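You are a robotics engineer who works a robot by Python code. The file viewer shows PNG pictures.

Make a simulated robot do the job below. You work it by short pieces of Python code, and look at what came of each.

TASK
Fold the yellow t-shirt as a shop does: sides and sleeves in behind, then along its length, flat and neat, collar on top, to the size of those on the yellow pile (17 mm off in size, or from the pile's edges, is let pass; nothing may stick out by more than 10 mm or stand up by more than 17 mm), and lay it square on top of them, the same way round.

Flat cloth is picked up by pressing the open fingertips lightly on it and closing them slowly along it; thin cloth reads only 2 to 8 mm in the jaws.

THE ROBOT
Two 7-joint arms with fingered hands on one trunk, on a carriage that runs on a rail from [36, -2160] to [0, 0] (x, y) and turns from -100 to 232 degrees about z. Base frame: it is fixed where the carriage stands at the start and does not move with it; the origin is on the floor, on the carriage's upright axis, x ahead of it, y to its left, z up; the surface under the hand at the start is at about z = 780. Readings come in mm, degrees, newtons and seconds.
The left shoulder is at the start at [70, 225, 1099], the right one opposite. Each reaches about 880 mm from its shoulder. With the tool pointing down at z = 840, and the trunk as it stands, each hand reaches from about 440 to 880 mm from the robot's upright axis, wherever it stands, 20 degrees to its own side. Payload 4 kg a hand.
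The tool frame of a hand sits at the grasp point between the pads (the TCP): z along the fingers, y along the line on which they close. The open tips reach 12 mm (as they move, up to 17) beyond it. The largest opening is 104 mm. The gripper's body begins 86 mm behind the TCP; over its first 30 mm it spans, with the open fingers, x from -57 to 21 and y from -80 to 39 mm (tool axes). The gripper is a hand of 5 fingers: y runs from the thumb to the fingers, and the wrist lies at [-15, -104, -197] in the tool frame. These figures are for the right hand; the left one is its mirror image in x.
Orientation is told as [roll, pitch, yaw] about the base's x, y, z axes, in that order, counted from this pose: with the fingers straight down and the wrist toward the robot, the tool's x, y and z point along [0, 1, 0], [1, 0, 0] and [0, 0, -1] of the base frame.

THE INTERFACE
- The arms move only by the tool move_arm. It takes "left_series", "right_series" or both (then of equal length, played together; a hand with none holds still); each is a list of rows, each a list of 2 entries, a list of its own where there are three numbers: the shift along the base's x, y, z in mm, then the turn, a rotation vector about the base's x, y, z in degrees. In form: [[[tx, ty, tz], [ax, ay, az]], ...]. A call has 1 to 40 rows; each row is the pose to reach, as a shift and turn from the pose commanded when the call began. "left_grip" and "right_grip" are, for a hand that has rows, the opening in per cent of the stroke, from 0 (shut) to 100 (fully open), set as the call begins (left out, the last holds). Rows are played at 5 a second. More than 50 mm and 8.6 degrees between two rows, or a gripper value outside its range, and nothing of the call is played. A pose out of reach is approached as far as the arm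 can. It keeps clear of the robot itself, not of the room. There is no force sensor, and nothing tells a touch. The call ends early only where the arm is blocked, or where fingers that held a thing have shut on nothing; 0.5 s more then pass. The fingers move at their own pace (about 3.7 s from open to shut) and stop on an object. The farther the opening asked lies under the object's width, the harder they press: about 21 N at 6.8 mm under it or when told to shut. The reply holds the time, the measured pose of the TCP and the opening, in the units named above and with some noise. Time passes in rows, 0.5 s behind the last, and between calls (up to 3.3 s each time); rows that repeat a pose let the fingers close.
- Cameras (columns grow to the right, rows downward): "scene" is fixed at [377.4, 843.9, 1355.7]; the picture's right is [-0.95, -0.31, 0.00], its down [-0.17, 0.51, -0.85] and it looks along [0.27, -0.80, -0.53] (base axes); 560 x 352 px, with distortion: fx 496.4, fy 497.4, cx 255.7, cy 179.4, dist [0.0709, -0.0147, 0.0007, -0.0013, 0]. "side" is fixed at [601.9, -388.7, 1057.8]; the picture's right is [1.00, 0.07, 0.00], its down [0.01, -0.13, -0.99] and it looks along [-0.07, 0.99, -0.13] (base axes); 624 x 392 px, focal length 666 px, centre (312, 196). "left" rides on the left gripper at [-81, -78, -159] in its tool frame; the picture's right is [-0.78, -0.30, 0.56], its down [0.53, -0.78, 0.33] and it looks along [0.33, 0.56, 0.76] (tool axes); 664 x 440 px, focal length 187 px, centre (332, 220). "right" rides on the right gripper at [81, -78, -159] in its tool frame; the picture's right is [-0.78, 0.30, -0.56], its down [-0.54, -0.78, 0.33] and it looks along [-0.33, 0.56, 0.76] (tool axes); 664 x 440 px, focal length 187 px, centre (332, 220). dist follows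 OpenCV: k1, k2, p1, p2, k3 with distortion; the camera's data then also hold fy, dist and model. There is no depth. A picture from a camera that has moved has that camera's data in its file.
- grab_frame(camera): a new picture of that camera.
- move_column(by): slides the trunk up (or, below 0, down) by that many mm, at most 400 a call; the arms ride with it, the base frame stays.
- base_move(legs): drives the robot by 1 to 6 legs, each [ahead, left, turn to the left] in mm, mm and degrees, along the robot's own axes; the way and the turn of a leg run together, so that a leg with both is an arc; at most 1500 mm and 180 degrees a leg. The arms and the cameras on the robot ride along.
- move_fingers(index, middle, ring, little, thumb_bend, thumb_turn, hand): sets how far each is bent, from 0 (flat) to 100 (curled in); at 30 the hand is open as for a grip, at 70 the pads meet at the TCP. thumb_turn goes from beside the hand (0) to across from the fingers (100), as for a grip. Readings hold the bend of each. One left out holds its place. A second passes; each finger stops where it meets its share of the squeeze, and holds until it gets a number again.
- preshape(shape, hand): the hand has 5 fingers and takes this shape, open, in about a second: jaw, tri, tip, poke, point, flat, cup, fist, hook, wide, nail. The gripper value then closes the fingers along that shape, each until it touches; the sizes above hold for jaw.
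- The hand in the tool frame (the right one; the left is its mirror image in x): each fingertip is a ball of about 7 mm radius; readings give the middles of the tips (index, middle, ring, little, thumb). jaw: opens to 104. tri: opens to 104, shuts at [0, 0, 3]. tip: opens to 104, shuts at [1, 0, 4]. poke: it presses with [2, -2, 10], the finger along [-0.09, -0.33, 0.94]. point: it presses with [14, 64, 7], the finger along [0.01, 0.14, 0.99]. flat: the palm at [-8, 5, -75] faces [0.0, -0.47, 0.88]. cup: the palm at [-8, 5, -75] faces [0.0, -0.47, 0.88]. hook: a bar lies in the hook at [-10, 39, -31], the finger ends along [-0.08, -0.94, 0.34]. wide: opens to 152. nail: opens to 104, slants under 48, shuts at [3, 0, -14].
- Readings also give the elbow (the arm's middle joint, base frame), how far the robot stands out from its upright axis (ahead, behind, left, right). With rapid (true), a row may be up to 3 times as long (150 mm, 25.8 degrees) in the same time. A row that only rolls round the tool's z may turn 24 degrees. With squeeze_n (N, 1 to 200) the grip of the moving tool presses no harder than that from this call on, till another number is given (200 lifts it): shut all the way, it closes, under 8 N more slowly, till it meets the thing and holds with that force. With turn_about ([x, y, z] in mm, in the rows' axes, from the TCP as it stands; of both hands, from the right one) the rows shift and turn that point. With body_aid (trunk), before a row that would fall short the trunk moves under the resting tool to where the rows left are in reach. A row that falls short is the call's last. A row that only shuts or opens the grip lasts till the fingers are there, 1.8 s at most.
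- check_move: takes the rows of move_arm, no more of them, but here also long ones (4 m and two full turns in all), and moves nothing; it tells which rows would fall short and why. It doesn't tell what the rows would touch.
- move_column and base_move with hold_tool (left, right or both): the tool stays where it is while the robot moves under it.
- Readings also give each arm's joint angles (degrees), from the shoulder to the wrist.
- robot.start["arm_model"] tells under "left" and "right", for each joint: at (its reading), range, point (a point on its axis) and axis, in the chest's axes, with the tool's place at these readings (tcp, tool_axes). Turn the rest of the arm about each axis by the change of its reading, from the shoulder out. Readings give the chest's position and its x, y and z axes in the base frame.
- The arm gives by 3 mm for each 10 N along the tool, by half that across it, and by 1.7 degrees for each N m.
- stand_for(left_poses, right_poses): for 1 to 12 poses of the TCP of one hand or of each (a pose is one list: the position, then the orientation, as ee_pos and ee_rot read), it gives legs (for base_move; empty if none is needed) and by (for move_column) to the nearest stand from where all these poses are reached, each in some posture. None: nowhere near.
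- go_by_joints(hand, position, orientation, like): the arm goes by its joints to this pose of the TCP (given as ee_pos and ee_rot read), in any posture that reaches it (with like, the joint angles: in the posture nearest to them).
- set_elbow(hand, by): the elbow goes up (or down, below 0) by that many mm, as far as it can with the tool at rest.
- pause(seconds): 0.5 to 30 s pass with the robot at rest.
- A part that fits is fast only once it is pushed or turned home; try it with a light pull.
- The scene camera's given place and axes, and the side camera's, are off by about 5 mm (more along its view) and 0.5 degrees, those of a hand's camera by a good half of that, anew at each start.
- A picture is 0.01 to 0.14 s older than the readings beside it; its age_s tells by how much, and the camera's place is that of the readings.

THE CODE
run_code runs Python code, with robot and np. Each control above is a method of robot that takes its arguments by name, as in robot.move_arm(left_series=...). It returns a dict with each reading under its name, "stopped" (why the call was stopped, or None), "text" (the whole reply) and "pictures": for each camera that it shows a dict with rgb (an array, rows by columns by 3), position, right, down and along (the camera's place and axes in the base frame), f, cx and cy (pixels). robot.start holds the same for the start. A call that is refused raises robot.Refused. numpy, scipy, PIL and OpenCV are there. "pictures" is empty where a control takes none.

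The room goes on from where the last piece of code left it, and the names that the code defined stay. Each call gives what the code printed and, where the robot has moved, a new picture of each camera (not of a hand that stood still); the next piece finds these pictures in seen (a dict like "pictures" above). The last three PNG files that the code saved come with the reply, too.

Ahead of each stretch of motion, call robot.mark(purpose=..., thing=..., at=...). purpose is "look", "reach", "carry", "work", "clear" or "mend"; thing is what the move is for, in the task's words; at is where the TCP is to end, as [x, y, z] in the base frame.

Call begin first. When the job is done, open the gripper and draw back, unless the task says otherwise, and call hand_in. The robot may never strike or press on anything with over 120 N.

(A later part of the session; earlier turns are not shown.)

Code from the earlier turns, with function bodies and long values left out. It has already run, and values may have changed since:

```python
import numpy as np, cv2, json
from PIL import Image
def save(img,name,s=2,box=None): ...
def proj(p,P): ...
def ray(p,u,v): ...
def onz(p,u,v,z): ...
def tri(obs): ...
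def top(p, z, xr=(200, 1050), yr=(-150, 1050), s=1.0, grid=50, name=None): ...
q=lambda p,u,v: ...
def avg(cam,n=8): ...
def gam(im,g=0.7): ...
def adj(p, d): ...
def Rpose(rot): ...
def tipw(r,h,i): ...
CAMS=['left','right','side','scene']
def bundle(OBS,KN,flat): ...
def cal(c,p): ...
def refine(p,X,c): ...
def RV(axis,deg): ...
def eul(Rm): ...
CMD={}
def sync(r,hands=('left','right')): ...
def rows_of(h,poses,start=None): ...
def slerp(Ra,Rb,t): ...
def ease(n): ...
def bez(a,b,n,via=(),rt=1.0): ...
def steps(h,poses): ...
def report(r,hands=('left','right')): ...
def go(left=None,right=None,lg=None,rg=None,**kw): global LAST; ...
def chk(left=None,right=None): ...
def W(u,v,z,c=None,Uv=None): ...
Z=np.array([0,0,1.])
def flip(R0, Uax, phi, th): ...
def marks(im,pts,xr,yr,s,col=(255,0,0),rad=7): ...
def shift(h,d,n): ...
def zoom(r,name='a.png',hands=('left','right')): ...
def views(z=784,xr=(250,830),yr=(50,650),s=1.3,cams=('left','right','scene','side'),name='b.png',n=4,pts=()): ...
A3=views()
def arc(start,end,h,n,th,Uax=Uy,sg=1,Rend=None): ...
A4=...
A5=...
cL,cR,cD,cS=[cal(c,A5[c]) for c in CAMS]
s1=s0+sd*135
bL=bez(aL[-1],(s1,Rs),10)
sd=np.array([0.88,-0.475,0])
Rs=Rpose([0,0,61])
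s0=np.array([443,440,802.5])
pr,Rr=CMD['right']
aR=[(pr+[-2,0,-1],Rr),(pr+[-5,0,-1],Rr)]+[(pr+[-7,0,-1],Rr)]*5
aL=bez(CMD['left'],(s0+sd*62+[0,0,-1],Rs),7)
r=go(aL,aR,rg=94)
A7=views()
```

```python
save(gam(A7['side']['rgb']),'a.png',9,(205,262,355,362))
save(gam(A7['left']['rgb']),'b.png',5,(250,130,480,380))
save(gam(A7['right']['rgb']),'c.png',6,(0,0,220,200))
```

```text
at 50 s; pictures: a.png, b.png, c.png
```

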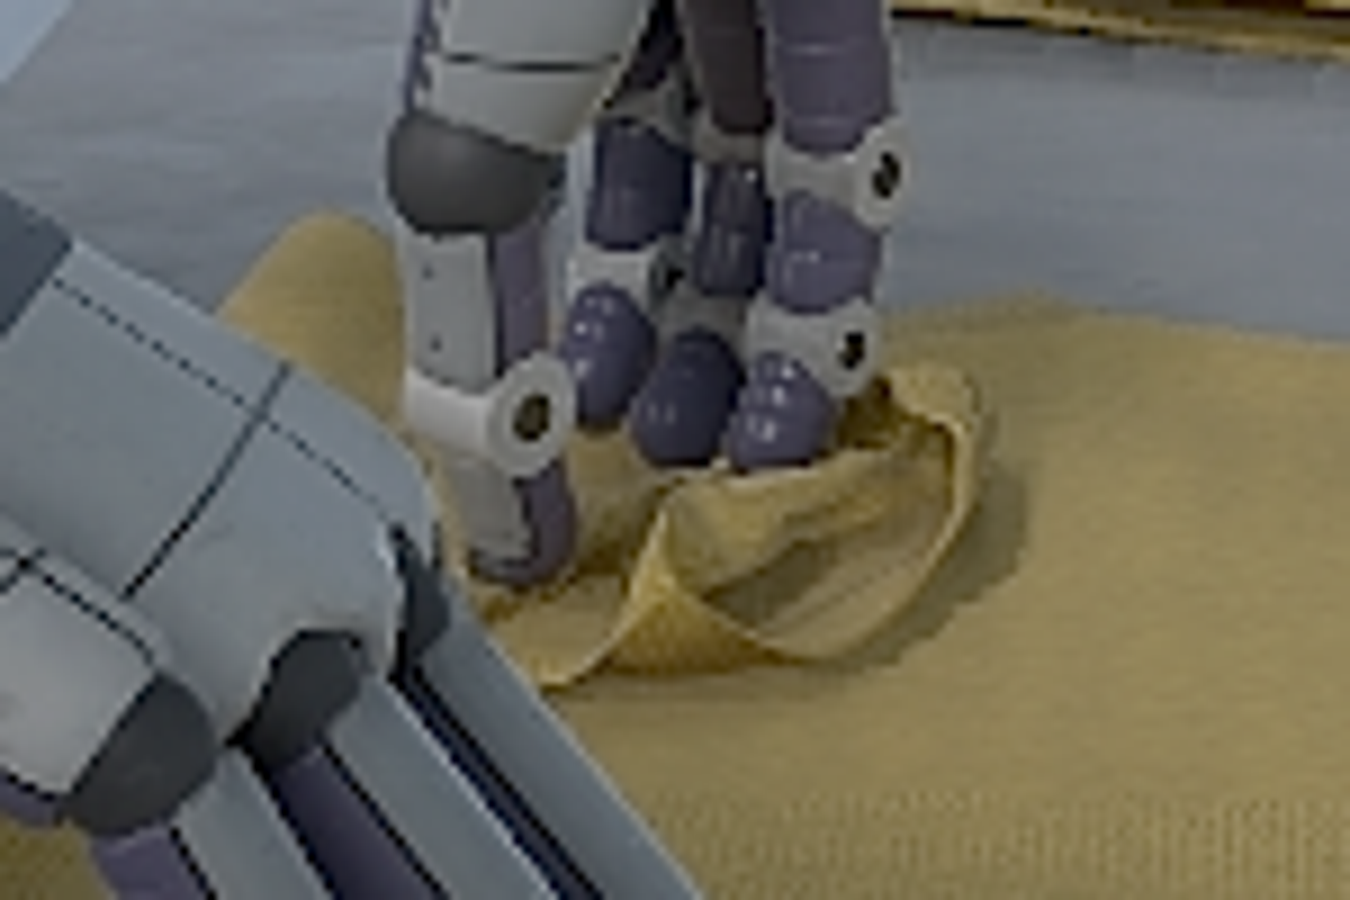

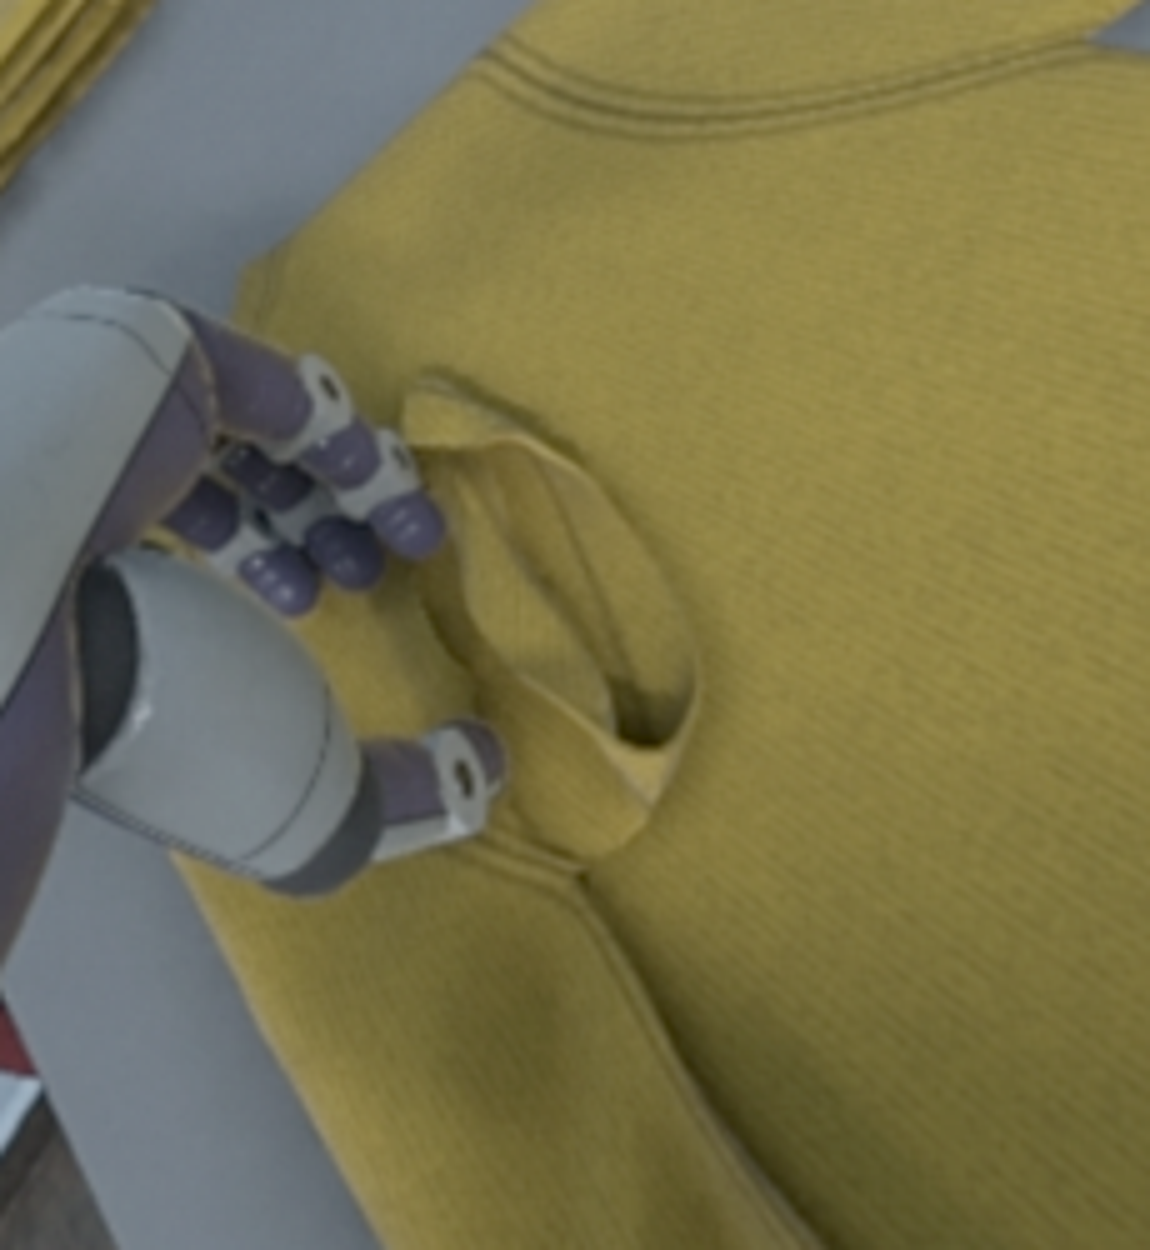

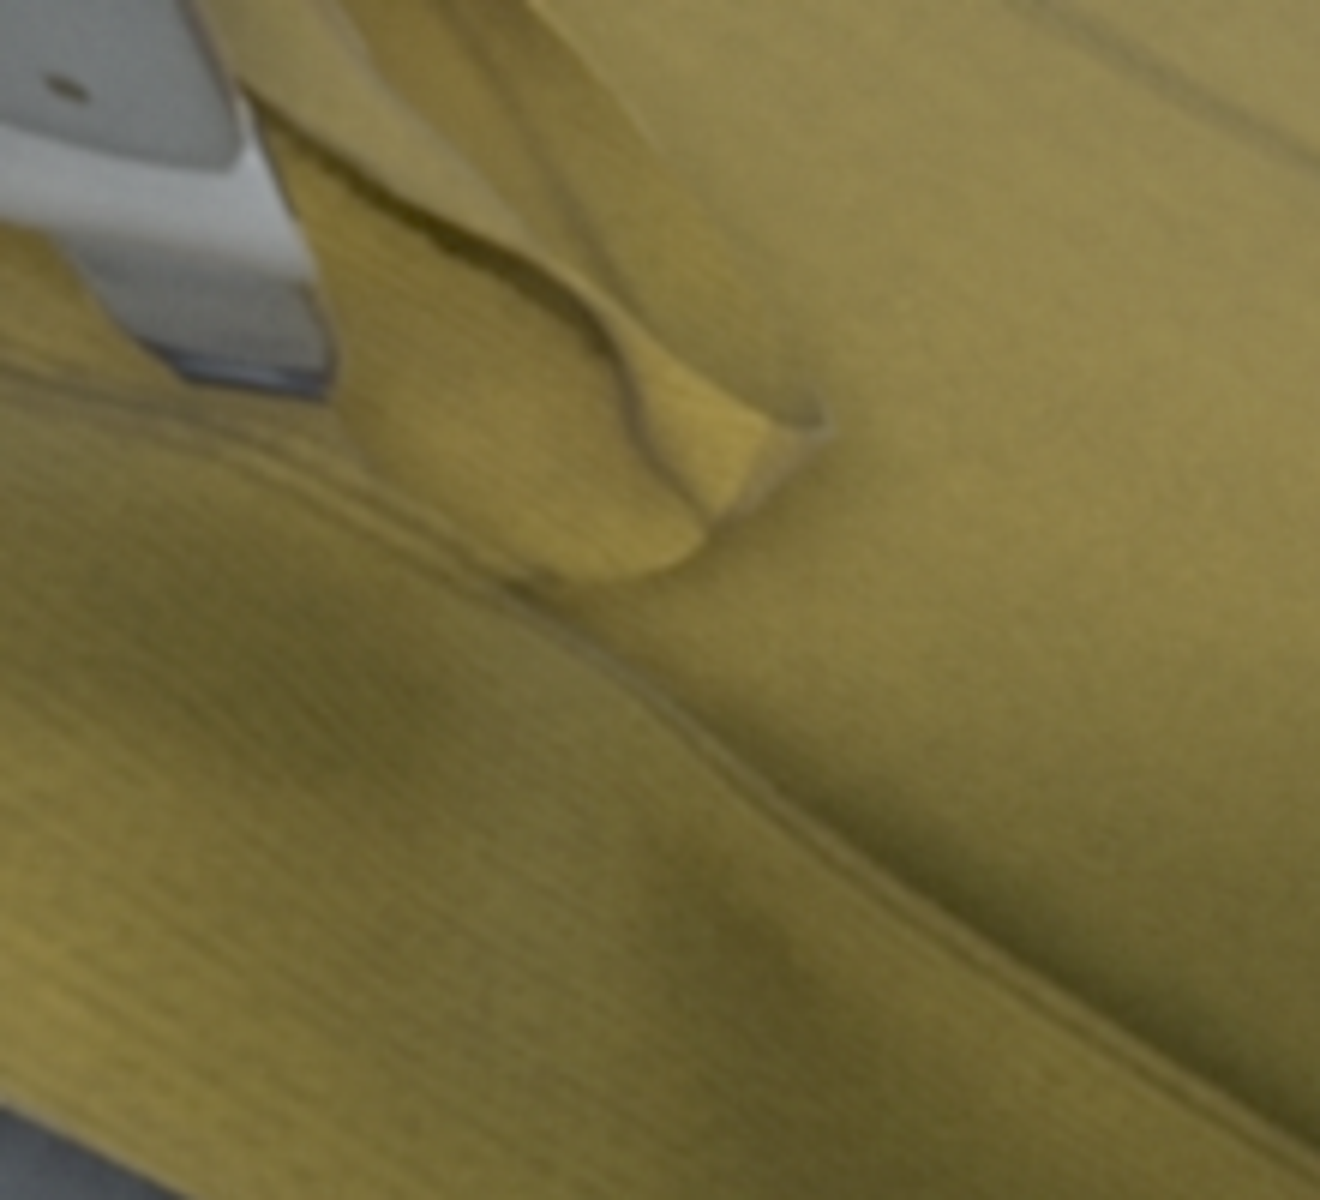

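```python
pl,Rl=CMD['left']
aL=[(pl+sd*3+[0,0,3.5],Rl)]
aL+=bez(aL[-1],(pl+sd*58+[0,0,2.5],Rl),7)
pr,Rr=CMD['right']
aR=[(pr+[-1,0,0],Rr)]+[(pr+[-3,0,0],Rr)]*7
r=go(aL,aR,rg=100); zoom(r); A8=views()
save(gam(A8['side']['rgb']),'c.png',7,(205,262,385,362))
```

```text
["left joints allow a turn about the tool's z of: [140.0, -60.0]", "right joints allow a turn about the tool's z of: [70.0, -90.0]"]
t 54.7 stopped None chest z 1098.9
left [548.1 383.6 804.3] [-0.1, -0.1, 61.0] err [-0.5  0.6  0.3] [ 0.  -0.1 -0. ] open 33.6 bend [56.0, 56.0, 56.0, 56.0, 57.0, 100.0]
   tips [[565.2, 402.7, 800.3], [550.6, 411.2, 800.9], [538.3, 419.7, 804.3], [535.0, 360.7, 800.5]] joints [61.8, 10.0, -62.5, 74.9, 19.6, -96.6, 79.6] elbow [190.0, 416.0, 947.0]
right [470.7 145.  792.7] [0.1, 0.0, 0.1] err [-0.3  0.   1.2] [0.1 0.  0.1] open 89.9 bend [32.0, 30.0, 30.0, 30.0, 38.0, 97.0]
   tips [[528.5, 150.8, 790.0], [530.0, 134.1, 789.2], [529.8, 117.6, 793.6], [415.8, 146.4, 791.9]] joints [93.3, 27.8, -114.4, 119.9, -129.6, 90.8, -51.5] elbow [512.0, -131.0, 1109.0]
at 59 s; pictures: scene, left, side, a.png, b.png, c.png
```

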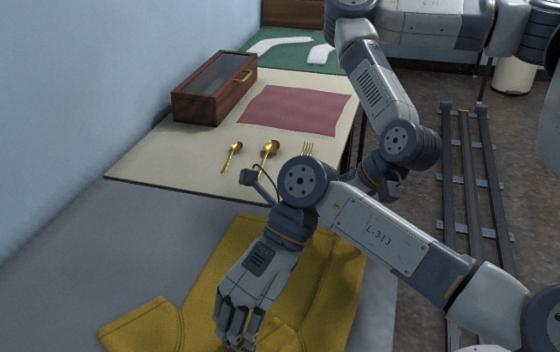

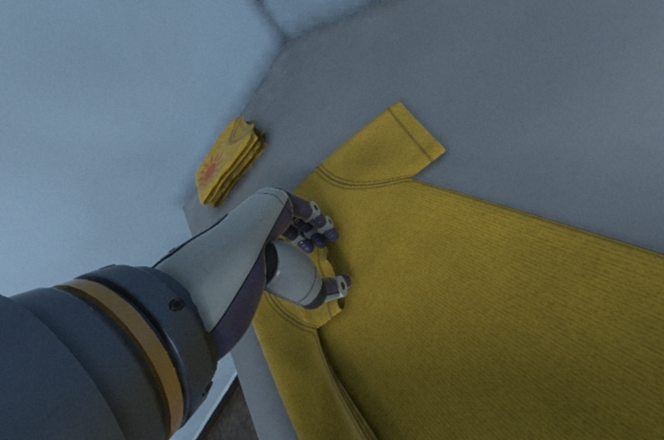

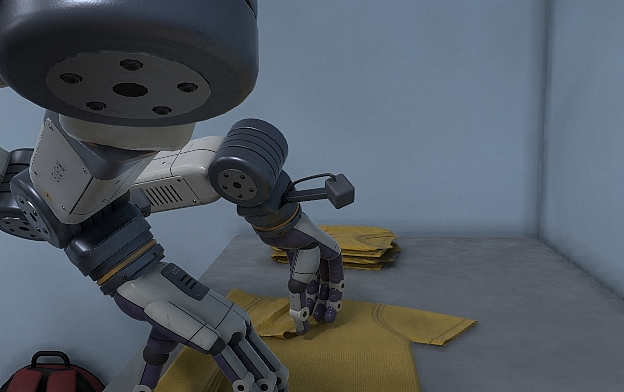

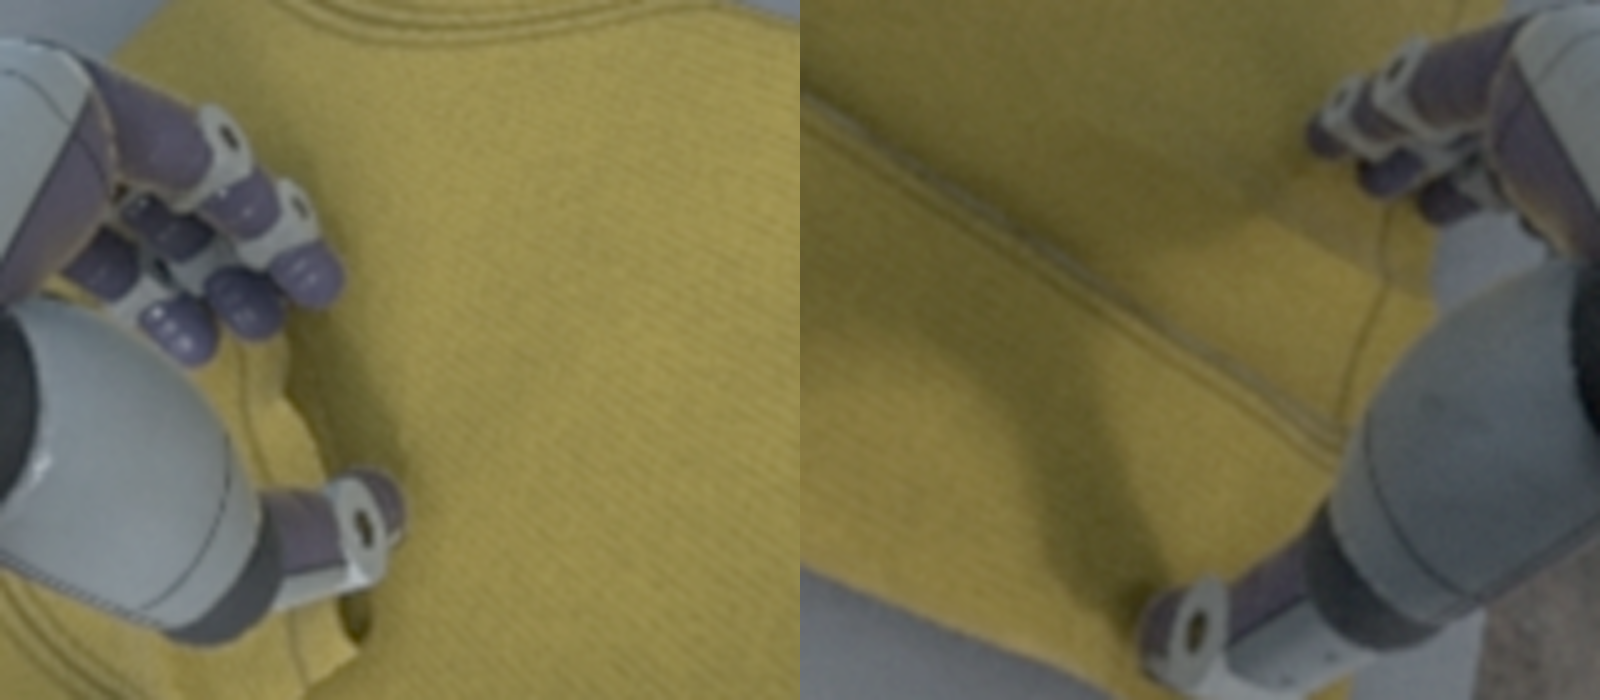

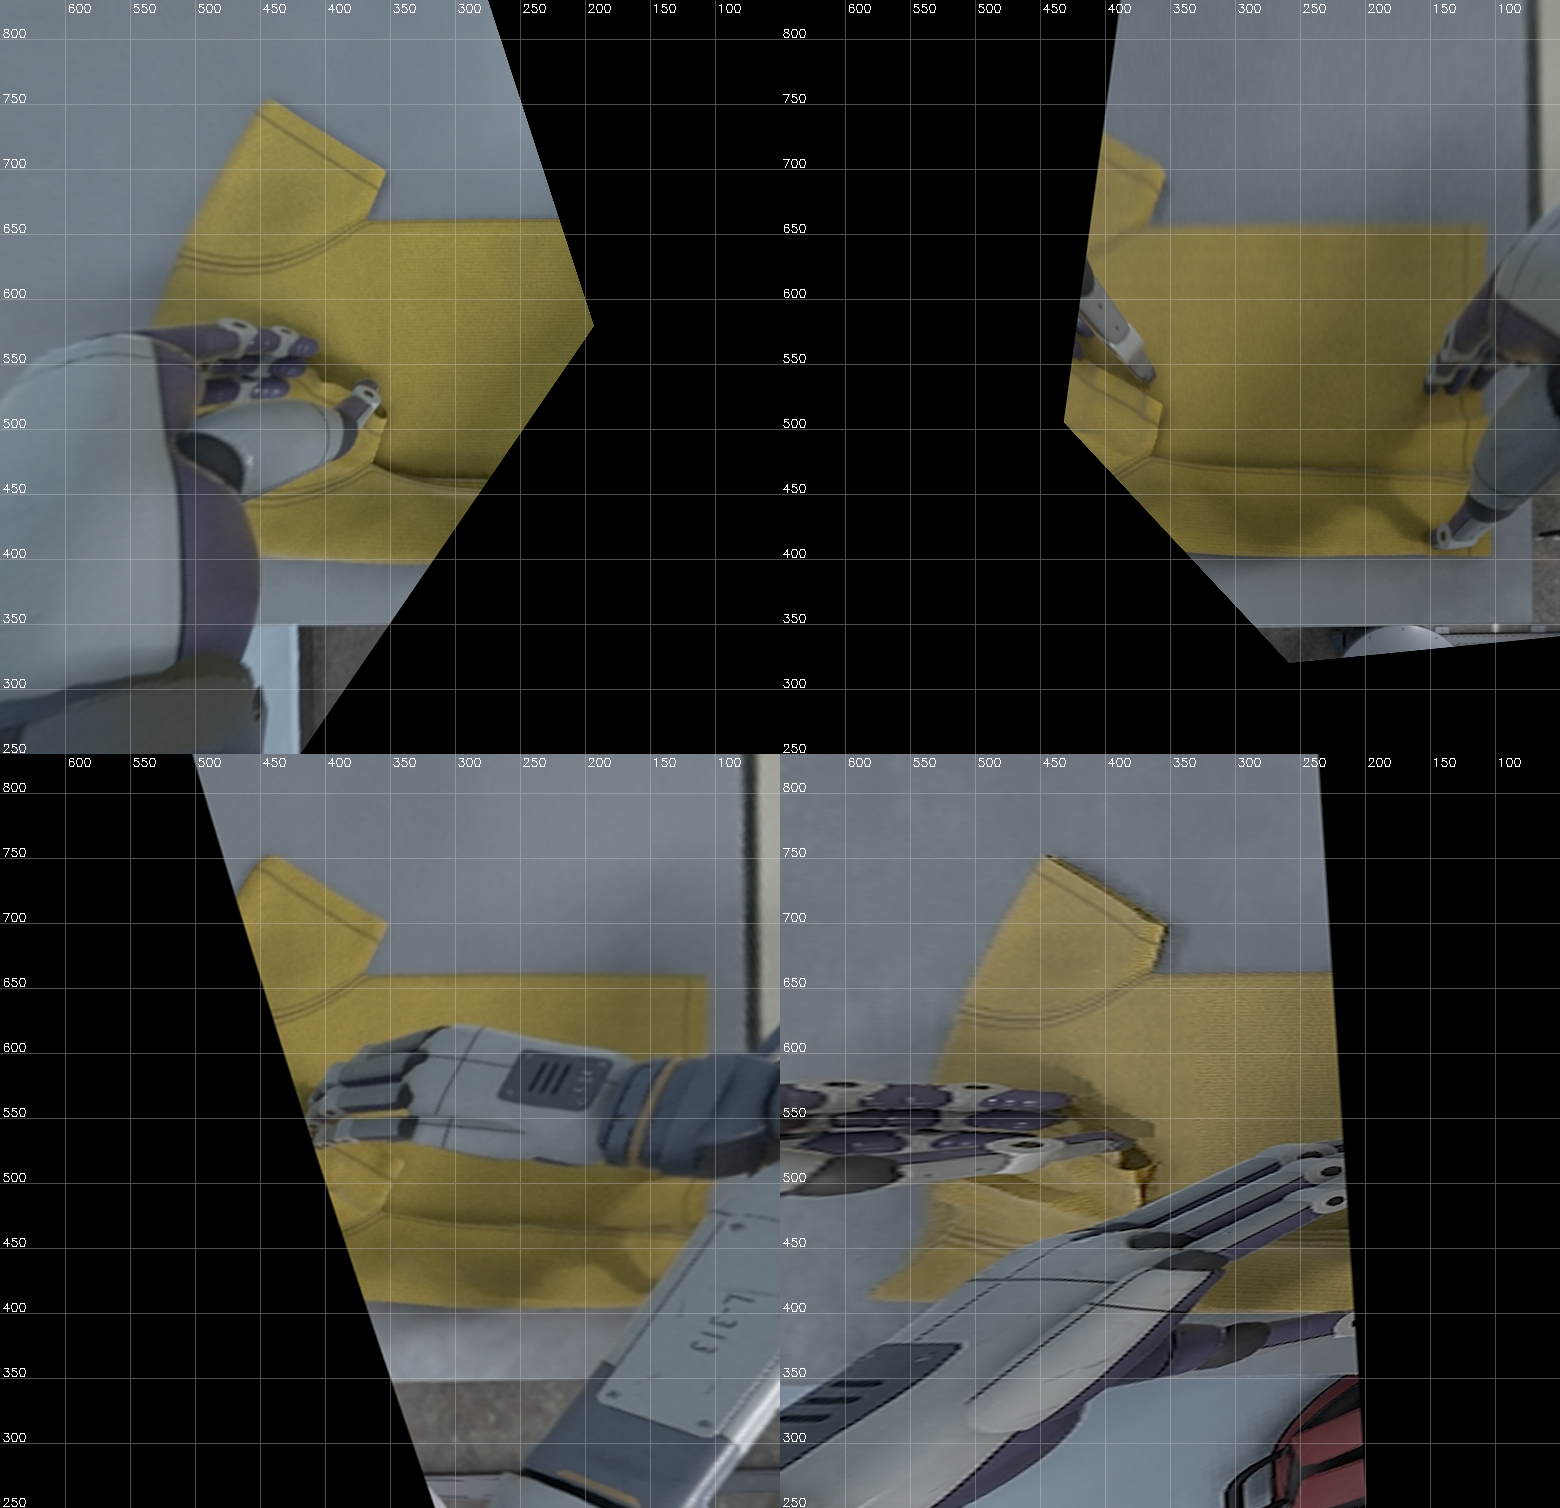

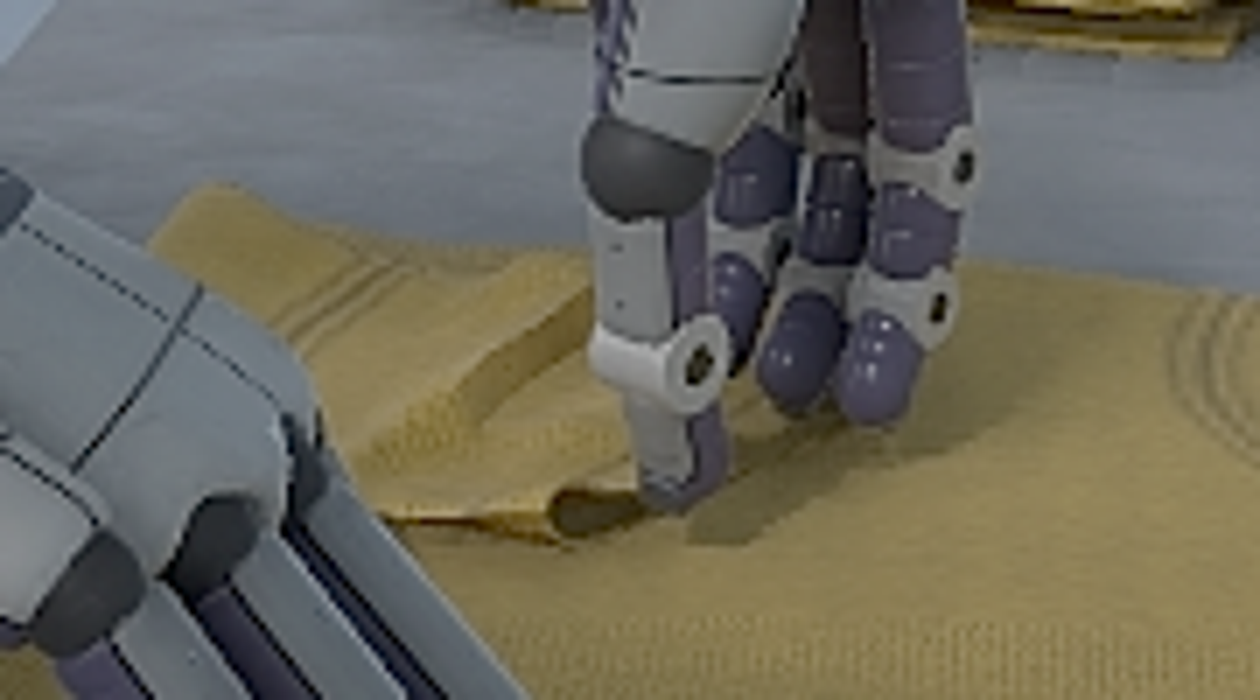

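```python
a=cv2.resize(gam(A3['side']['rgb'],.55)[255:325,105:185],None,fx=10,fy=10,interpolation=cv2.INTER_CUBIC)
b=cv2.resize(gam(A4['side']['rgb'],.55)[275:345,255:335],None,fx=10,fy=10,interpolation=cv2.INTER_CUBIC)
Image.fromarray(np.hstack([a,b])).save('a.png')
a=cv2.resize(gam(A3['scene']['rgb'],.55)[205:275,345:425],None,fx=10,fy=10,interpolation=cv2.INTER_CUBIC)
b=cv2.resize(gam(A3['right']['rgb'],.55)[220:290,285:365],None,fx=10,fy=10,interpolation=cv2.INTER_CUBIC)
Image.fromarray(np.hstack([a,b])).save('b.png')
```

```text
at 59 s; pictures: a.png, b.png
```

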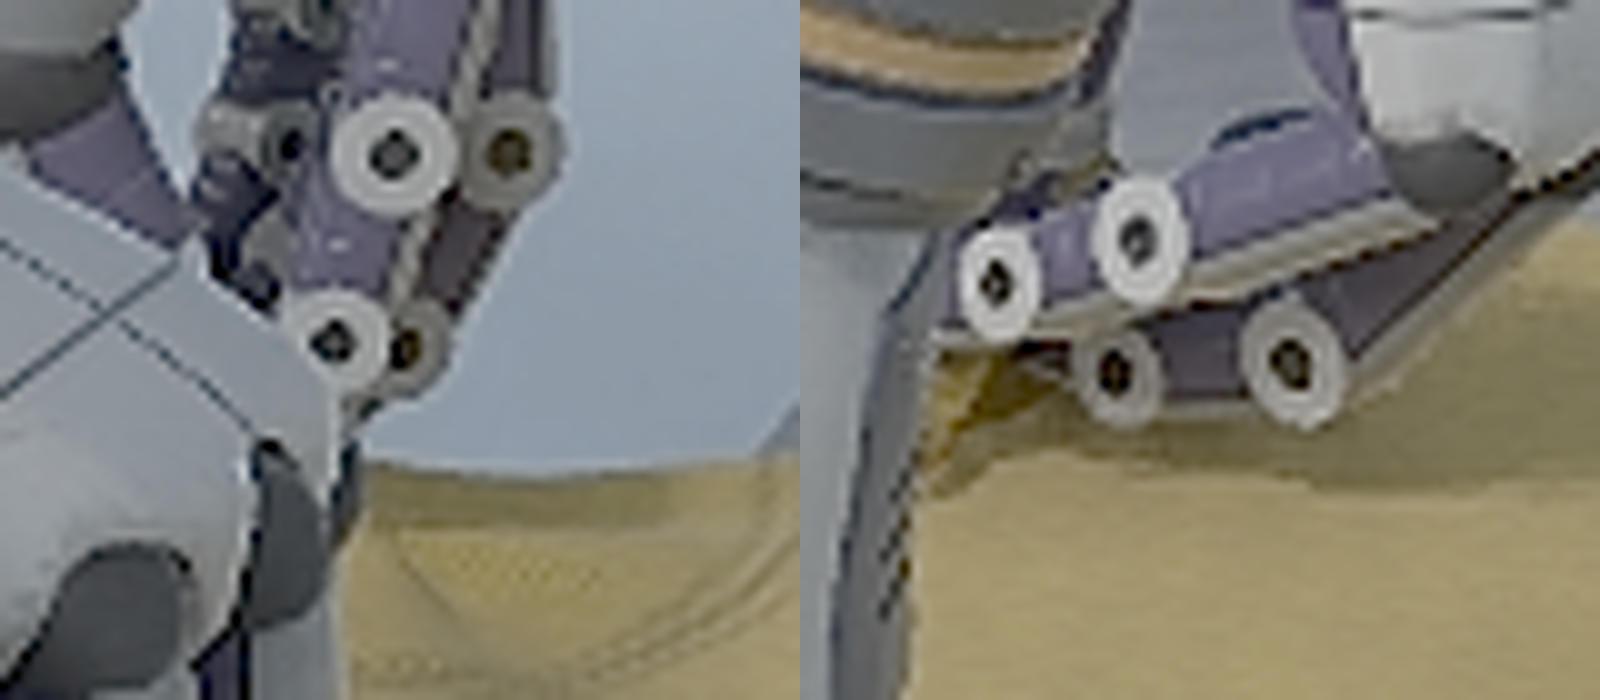

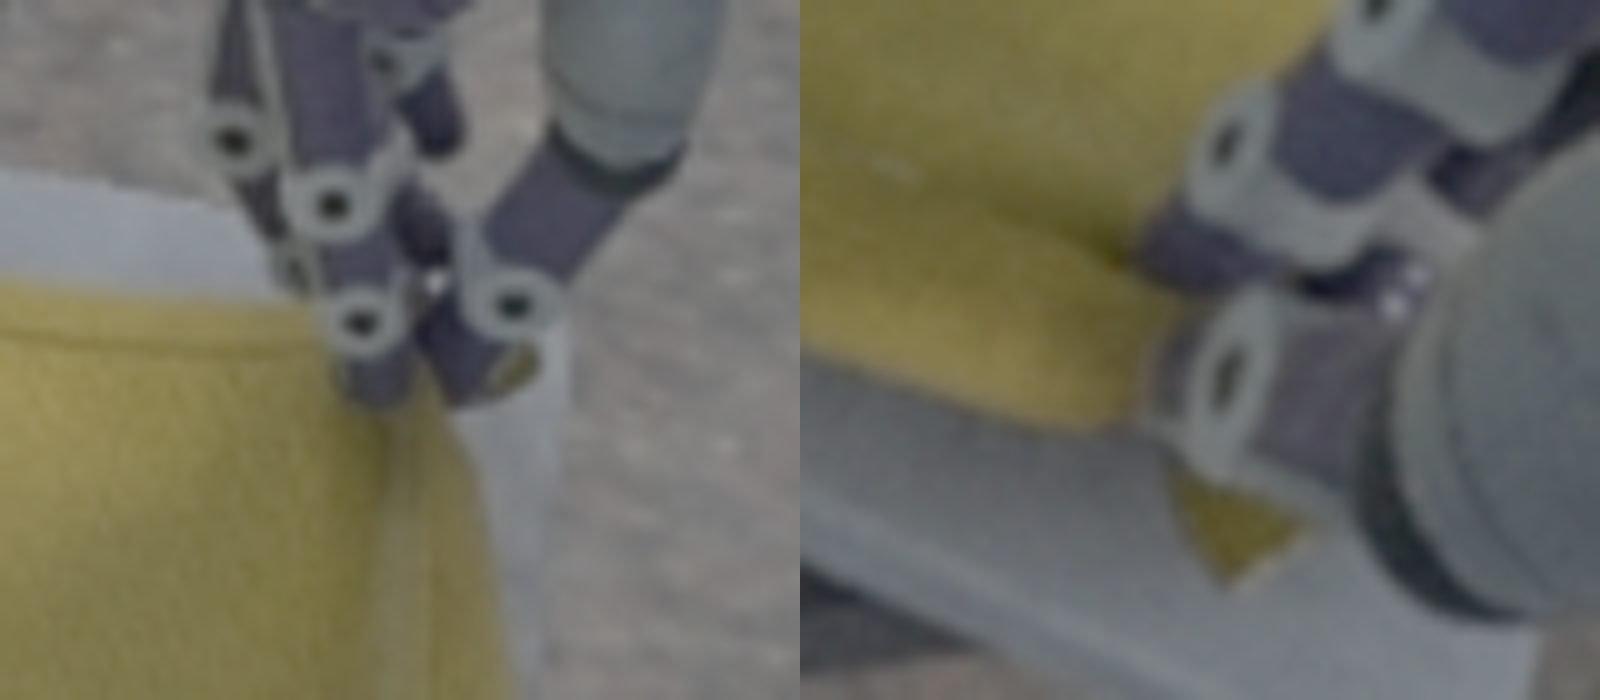

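```python
robot.mark(purpose='reach',thing='far hem corner and far cuff of the yellow t-shirt',at=[636,130,794])
pr,Rr=CMD['right']; pl,Rl=CMD['left']
aR=[(pr+[0,0,6],Rr),(pr+[2,0,20],Rr)]
aR+=bez(aR[-1],(np.array([634,131,830.]),Rpose([0,0,-45])),12,via=[[500,142,865]])
aL=bez(CMD['left'],(np.array([650,420,850.]),Rpose([0,0,14])),14,via=[[575,378,850]])
print(steps('left',aL),steps('right',aR))
c=chk(aL,aR)
if 'every row is in reach' in c['text']:
    r=go(aL,aR,lg=23,rg=23)
    r=robot.base_move(legs=[[0,0,-26]],hold_tool='both'); LAST=r
    print(r['text']); report(r)
    A9=views()
```

```text
(np.float64(11.3), np.float64(4.2)) (np.float64(20.2), np.float64(4.7))
every row is in reach
left fingertips at the last pose, as now bent (base frame): [[675.0, 420.0, 846.0], [671.0, 437.0, 846.0], [668.0, 453.0, 850.0], [665.0, 468.0, 863.0], [624.0, 414.0, 847.0]]
right fingertips at the last pose, as now bent (base frame): [[679.0, 94.0, 827.0], [668.0, 82.0, 826.0], [656.0, 70.0, 830.0], [644.0, 61.0, 849.0], [596.0, 171.0, 829.0]]
["left joints allow a turn about the tool's z of: [30.0, -50.0]", "right joints allow a turn about the tool's z of: [240.0, -110.0]"]
t 62.5 stopped None chest z 1099.0
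left [649.5 421.3 850. ] [-0.2, 0.1, 14.1] err [-0.5  1.3  0. ] [-0.2  0.   0.1] open 22.6 bend [61.0, 61.0, 61.0, 61.0, 61.0, 100.0]
   tips [[669.4, 419.4, 846.0], [664.9, 436.4, 846.1], [662.3, 451.7, 849.8], [630.2, 416.8, 846.2]] joints [73.3, 5.6, -57.7, 45.2, 45.5, -63.0, 18.5] elbow [226.0, 408.0, 1012.0]
right [633.7 131.1 830.1] [-0.1, -0.1, -45.0] err [-0.3  0.1  0.1] [-0.1  0.  -0. ] open 23.2 bend [61.0, 61.0, 61.0, 61.0, 61.0, 100.0]
   tips [[651.7, 121.5, 826.8], [638.9, 109.5, 826.1], [628.7, 98.8, 830.0], [619.3, 145.6, 827.3]] joints [93.3, 24.9, -107.4, 82.5, -112.1, 99.9, -47.3] elbow [510.0, -112.0, 1111.0]
clock: 66.7
left_ee_pos: [648.5, 421.5, 849.7]
left_ee_rot: [-0.1, 0.0, 14.0]
left_opening: 22.6
left_shape: jaw
left_bend: [61.0, 61.0, 61.0, 61.0, 61.0, 100.0]
left_fingertips: [[-6.7, 18.8, 4.0], [10.9, 18.6, 3.8], [26.4, 19.8, 0.1], [43.3, 21.1, -12.6], [0.3, -19.8, 3.8]]
left_joint angles: [58.6, 50.4, -49.9, 82.1, 48.1, -70.0, 34.4]
left_elbow: [239.0, 494.0, 992.0]
right_ee_pos: [633.1, 133.0, 829.8]
right_ee_rot: [0.1, 0.0, -45.0]
right_opening: 23.2
right_shape: jaw
right_bend: [61.0, 61.0, 61.0, 61.0, 61.0, 100.0]
right_fingertips: [[5.9, 19.5, 3.3], [-11.6, 18.9, 4.1], [-26.4, 19.3, 0.2], [-41.8, 21.1, -12.0], [0.1, -20.4, 2.8]]
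right_joint angles: [89.0, -17.3, -106.3, 44.2, -113.7, 91.8, -67.5]
right_elbow: [395.0, -79.0, 1089.0]
trunk travel left (down, up): [-595.0, 345.0]
robot x, y, heading: [4.0, 0.6, 4.0]
stands out: [730.0, 250.0, 550.0, 2380.0]
chest position: [0.1, -0.2, 1099.8]
chest axes: [[0.9976, 0.0686, 0.0], [-0.0686, 0.9976, 0.0001], [0.0, -0.0001, 1.0]]
t 66.7 stopped None chest z 1099.8
left [648.5 421.5 849.7] [-0.1, 0.0, 14.0] err [-1.5  1.5 -0.3] [-0.1 -0.   0. ] open 22.6 bend [61.0, 61.0, 61.0, 61.0, 61.0, 100.0]
   tips [[668.4, 419.5, 845.7], [663.9, 436.6, 845.9], [661.3, 451.9, 849.6], [629.2, 417.0, 845.9]] joints [58.6, 50.4, -49.9, 82.1, 48.1, -70.0, 34.4] elbow [239.0, 494.0, 992.0]
right [633.1 133.  829.8] [0.1, 0.0, -45.0] err [-0.9  2.  -0.2] [ 0.1 -0.1  0. ] open 23.2 bend [61.0, 61.0, 61.0, 61.0, 61.0, 100.0]
   tips [[651.1, 123.4, 826.5], [638.3, 111.4, 825.7], [628.1, 100.7, 829.6], [618.7, 147.5, 827.0]] joints [89.0, -17.3, -106.3, 44.2, -113.7, 91.8, -67.5] elbow [395.0, -79.0, 1089.0]
at 67 s; pictures: scene, right, left, side, b.png
```

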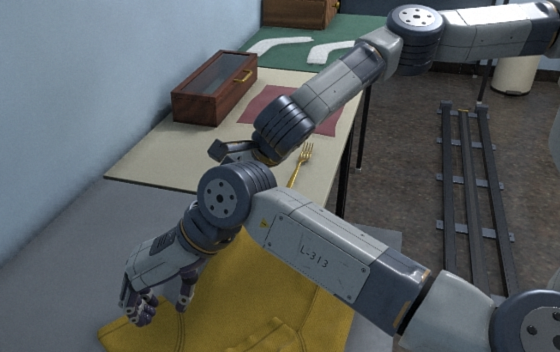

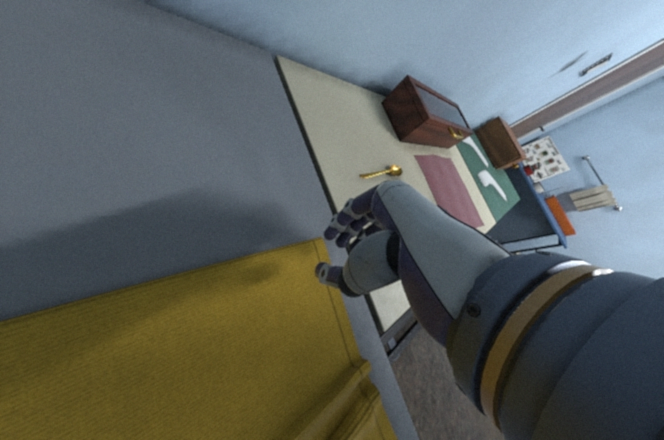

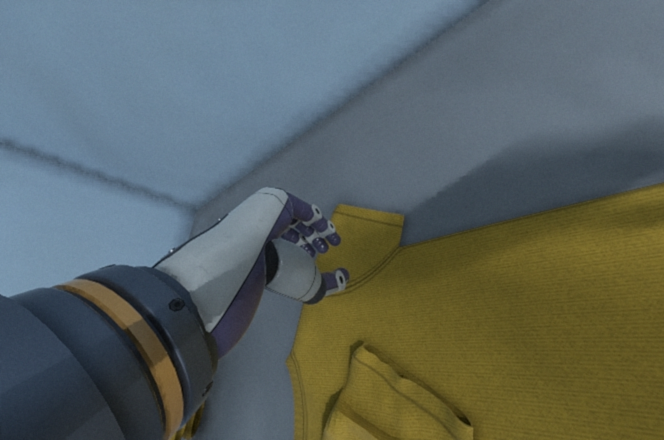

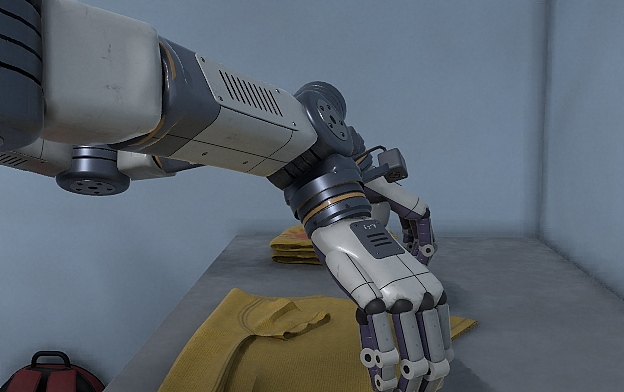

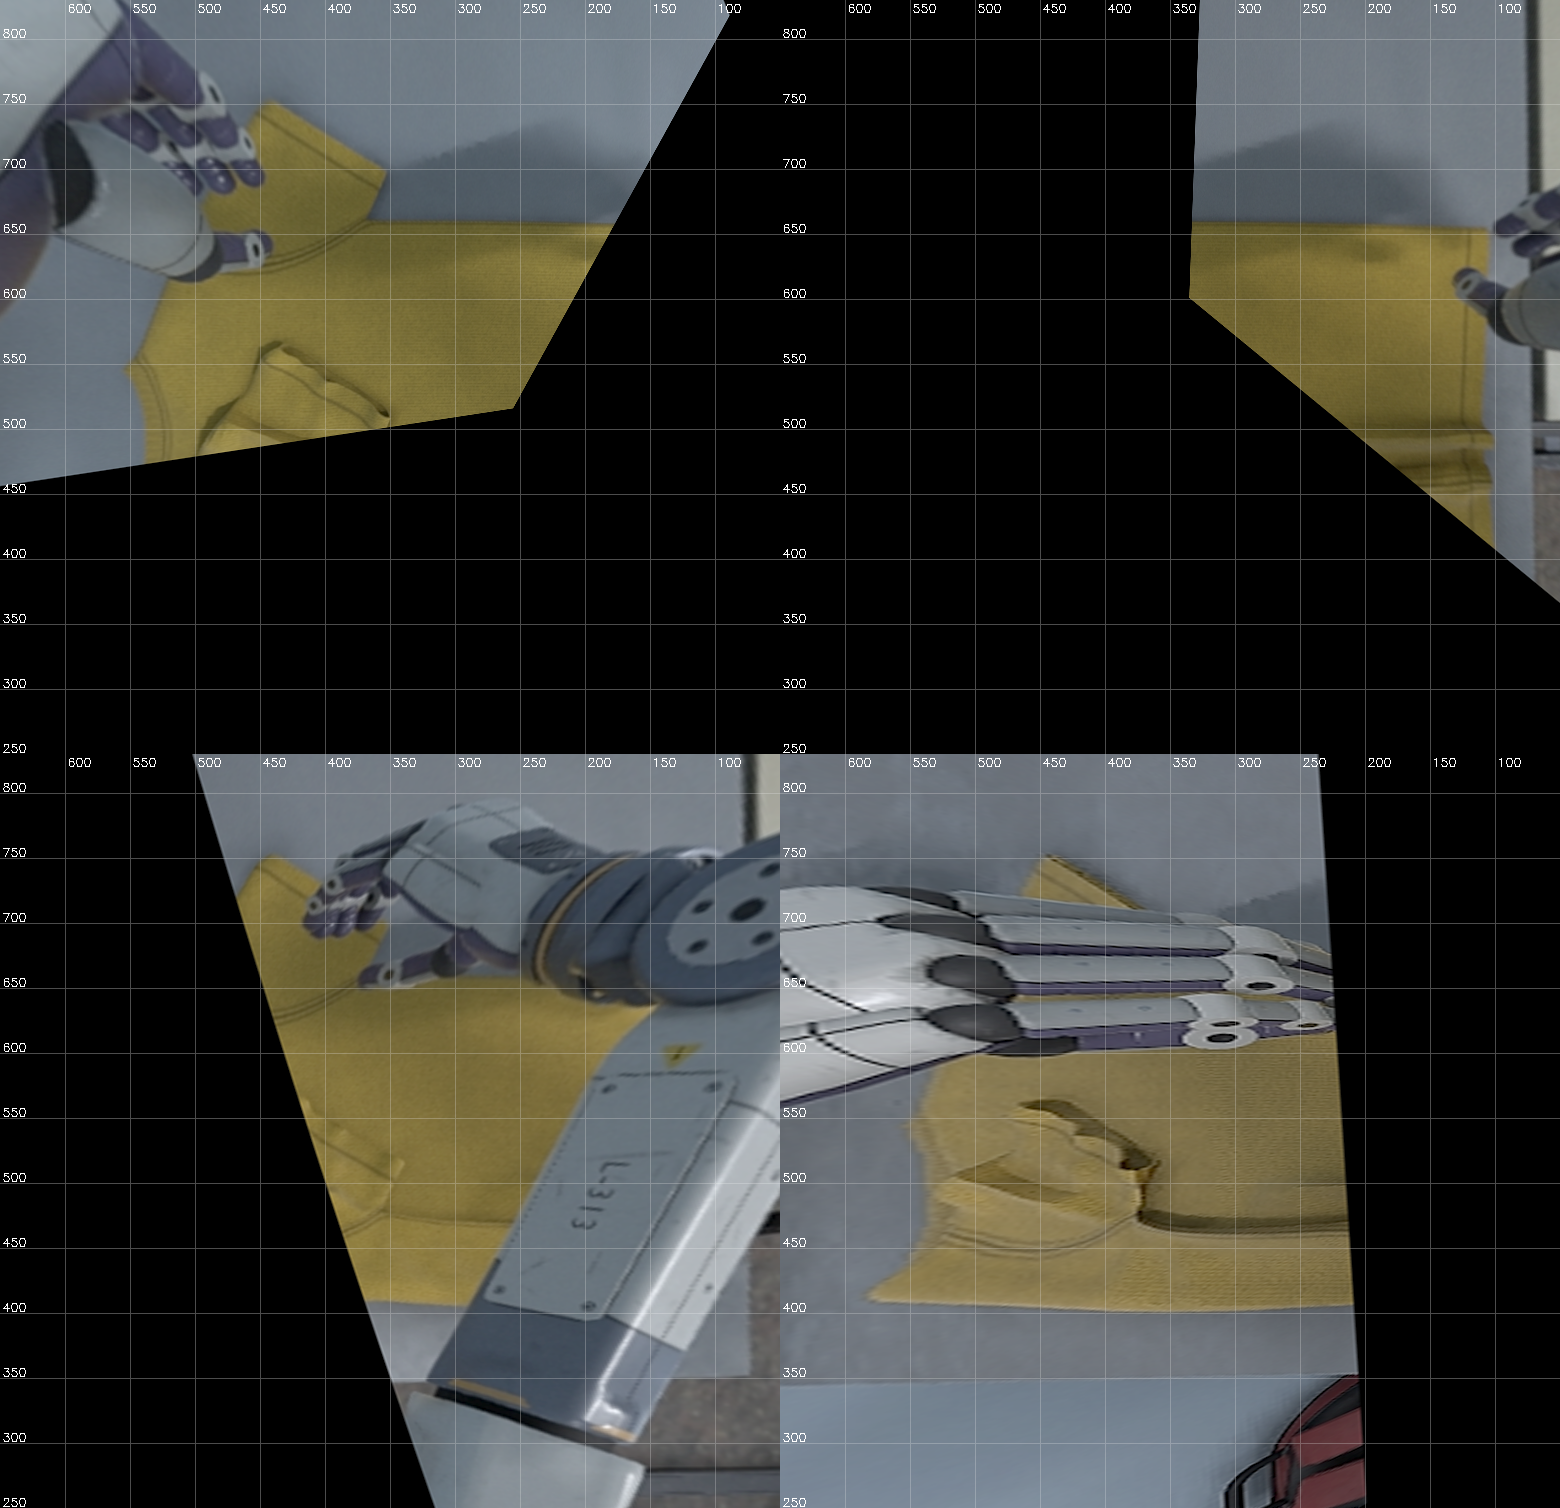

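```python
sync(LAST)
a=top(cal('left',A9['left']),784,(640,790),(330,500),4,grid=10)
b=top(cal('right',A9['right']),783.5,(540,690),(70,240),4,grid=10)
Image.fromarray(gam(np.hstack([a,b]))).save('a.png')
save(gam(A9['right']['rgb']),'b.png',6,(270,320,450,440))
save(gam(A9['side']['rgb']),'c.png',7,(150,275,360,392))
cu=np.array([753,443.,0]); ch=np.array([656.5,107.,0])
eL=np.array([np.cos(np.radians(14)),np.sin(np.radians(14)),0]); eR=np.array([.7071,-.7071,0])
RL=Rpose([0,0,14]); RR=Rpose([0,0,-45])
gL=cu-eL*(13+19)-RL[:,0]*2.2+Z*793; gR=ch-eR*(13+19)+RR[:,0]*2.5+Z*791.8
print(gL,gR)
aL=bez(CMD['left'],(gL,RL),9,via=[gL+[0,0,50]]); aR=bez(CMD['right'],(gR,RR),9)
cL_=(gL-eL*12,RL); cR_=(gR-eR*12,RR)
fL=arc(cL_,[462,432,815],122,20,35,sg=-1); fR=arc(cR_,[549,143,808],34,20,35,sg=-1)
print(eul(fL[-1][1]),eul(fR[-1][1]),[eul(x[1]).round() for x in fR[::3]])
c=chk(aL+[cL_]+fL,aR+[cR_]+fR)
```

```text
[722.48276493 433.12384874 793.        ] [635.64056695 131.39496695 791.8       ]
[-3.97569335e-15 -3.50000000e+01 -1.40000000e+01] [ 1.59027734e-14 -3.50000000e+01  4.50000000e+01] [array([  4.,   1., -45.]), array([ 19.,   2., -41.]), array([ 36.,  -1., -30.]), array([ 46., -12., -13.]), array([ 41., -26.,   7.]), array([ 23., -35.,  28.]), array([  4., -35.,  42.])]
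right hand would fall short: row 20, 21, 22, 23, 24, 25, 26, 27, 28, 29, 30 (row 20: joint 5 at its end (1 is at the shoulder); short by 5.0 mm and 6.0 degrees; another posture of the arm reaches the last pose; with body_aid the robot looks for a place from which the rows are in reach)
left fingertips at the last pose, as now bent (base frame): [[478.0, 422.0, 823.0], [482.0, 438.0, 823.0], [484.0, 454.0, 826.0], [482.0, 471.0, 837.0], [448.0, 436.0, 801.0]]
right fingertips at the last pose, as now bent (base frame): [[557.0, 160.0, 816.0], [569.0, 148.0, 816.0], [579.0, 135.0, 819.0], [586.0, 121.0, 830.0], [539.0, 133.0, 794.0]]
at 67 s; pictures: scene, side, a.png, b.png, c.png
```

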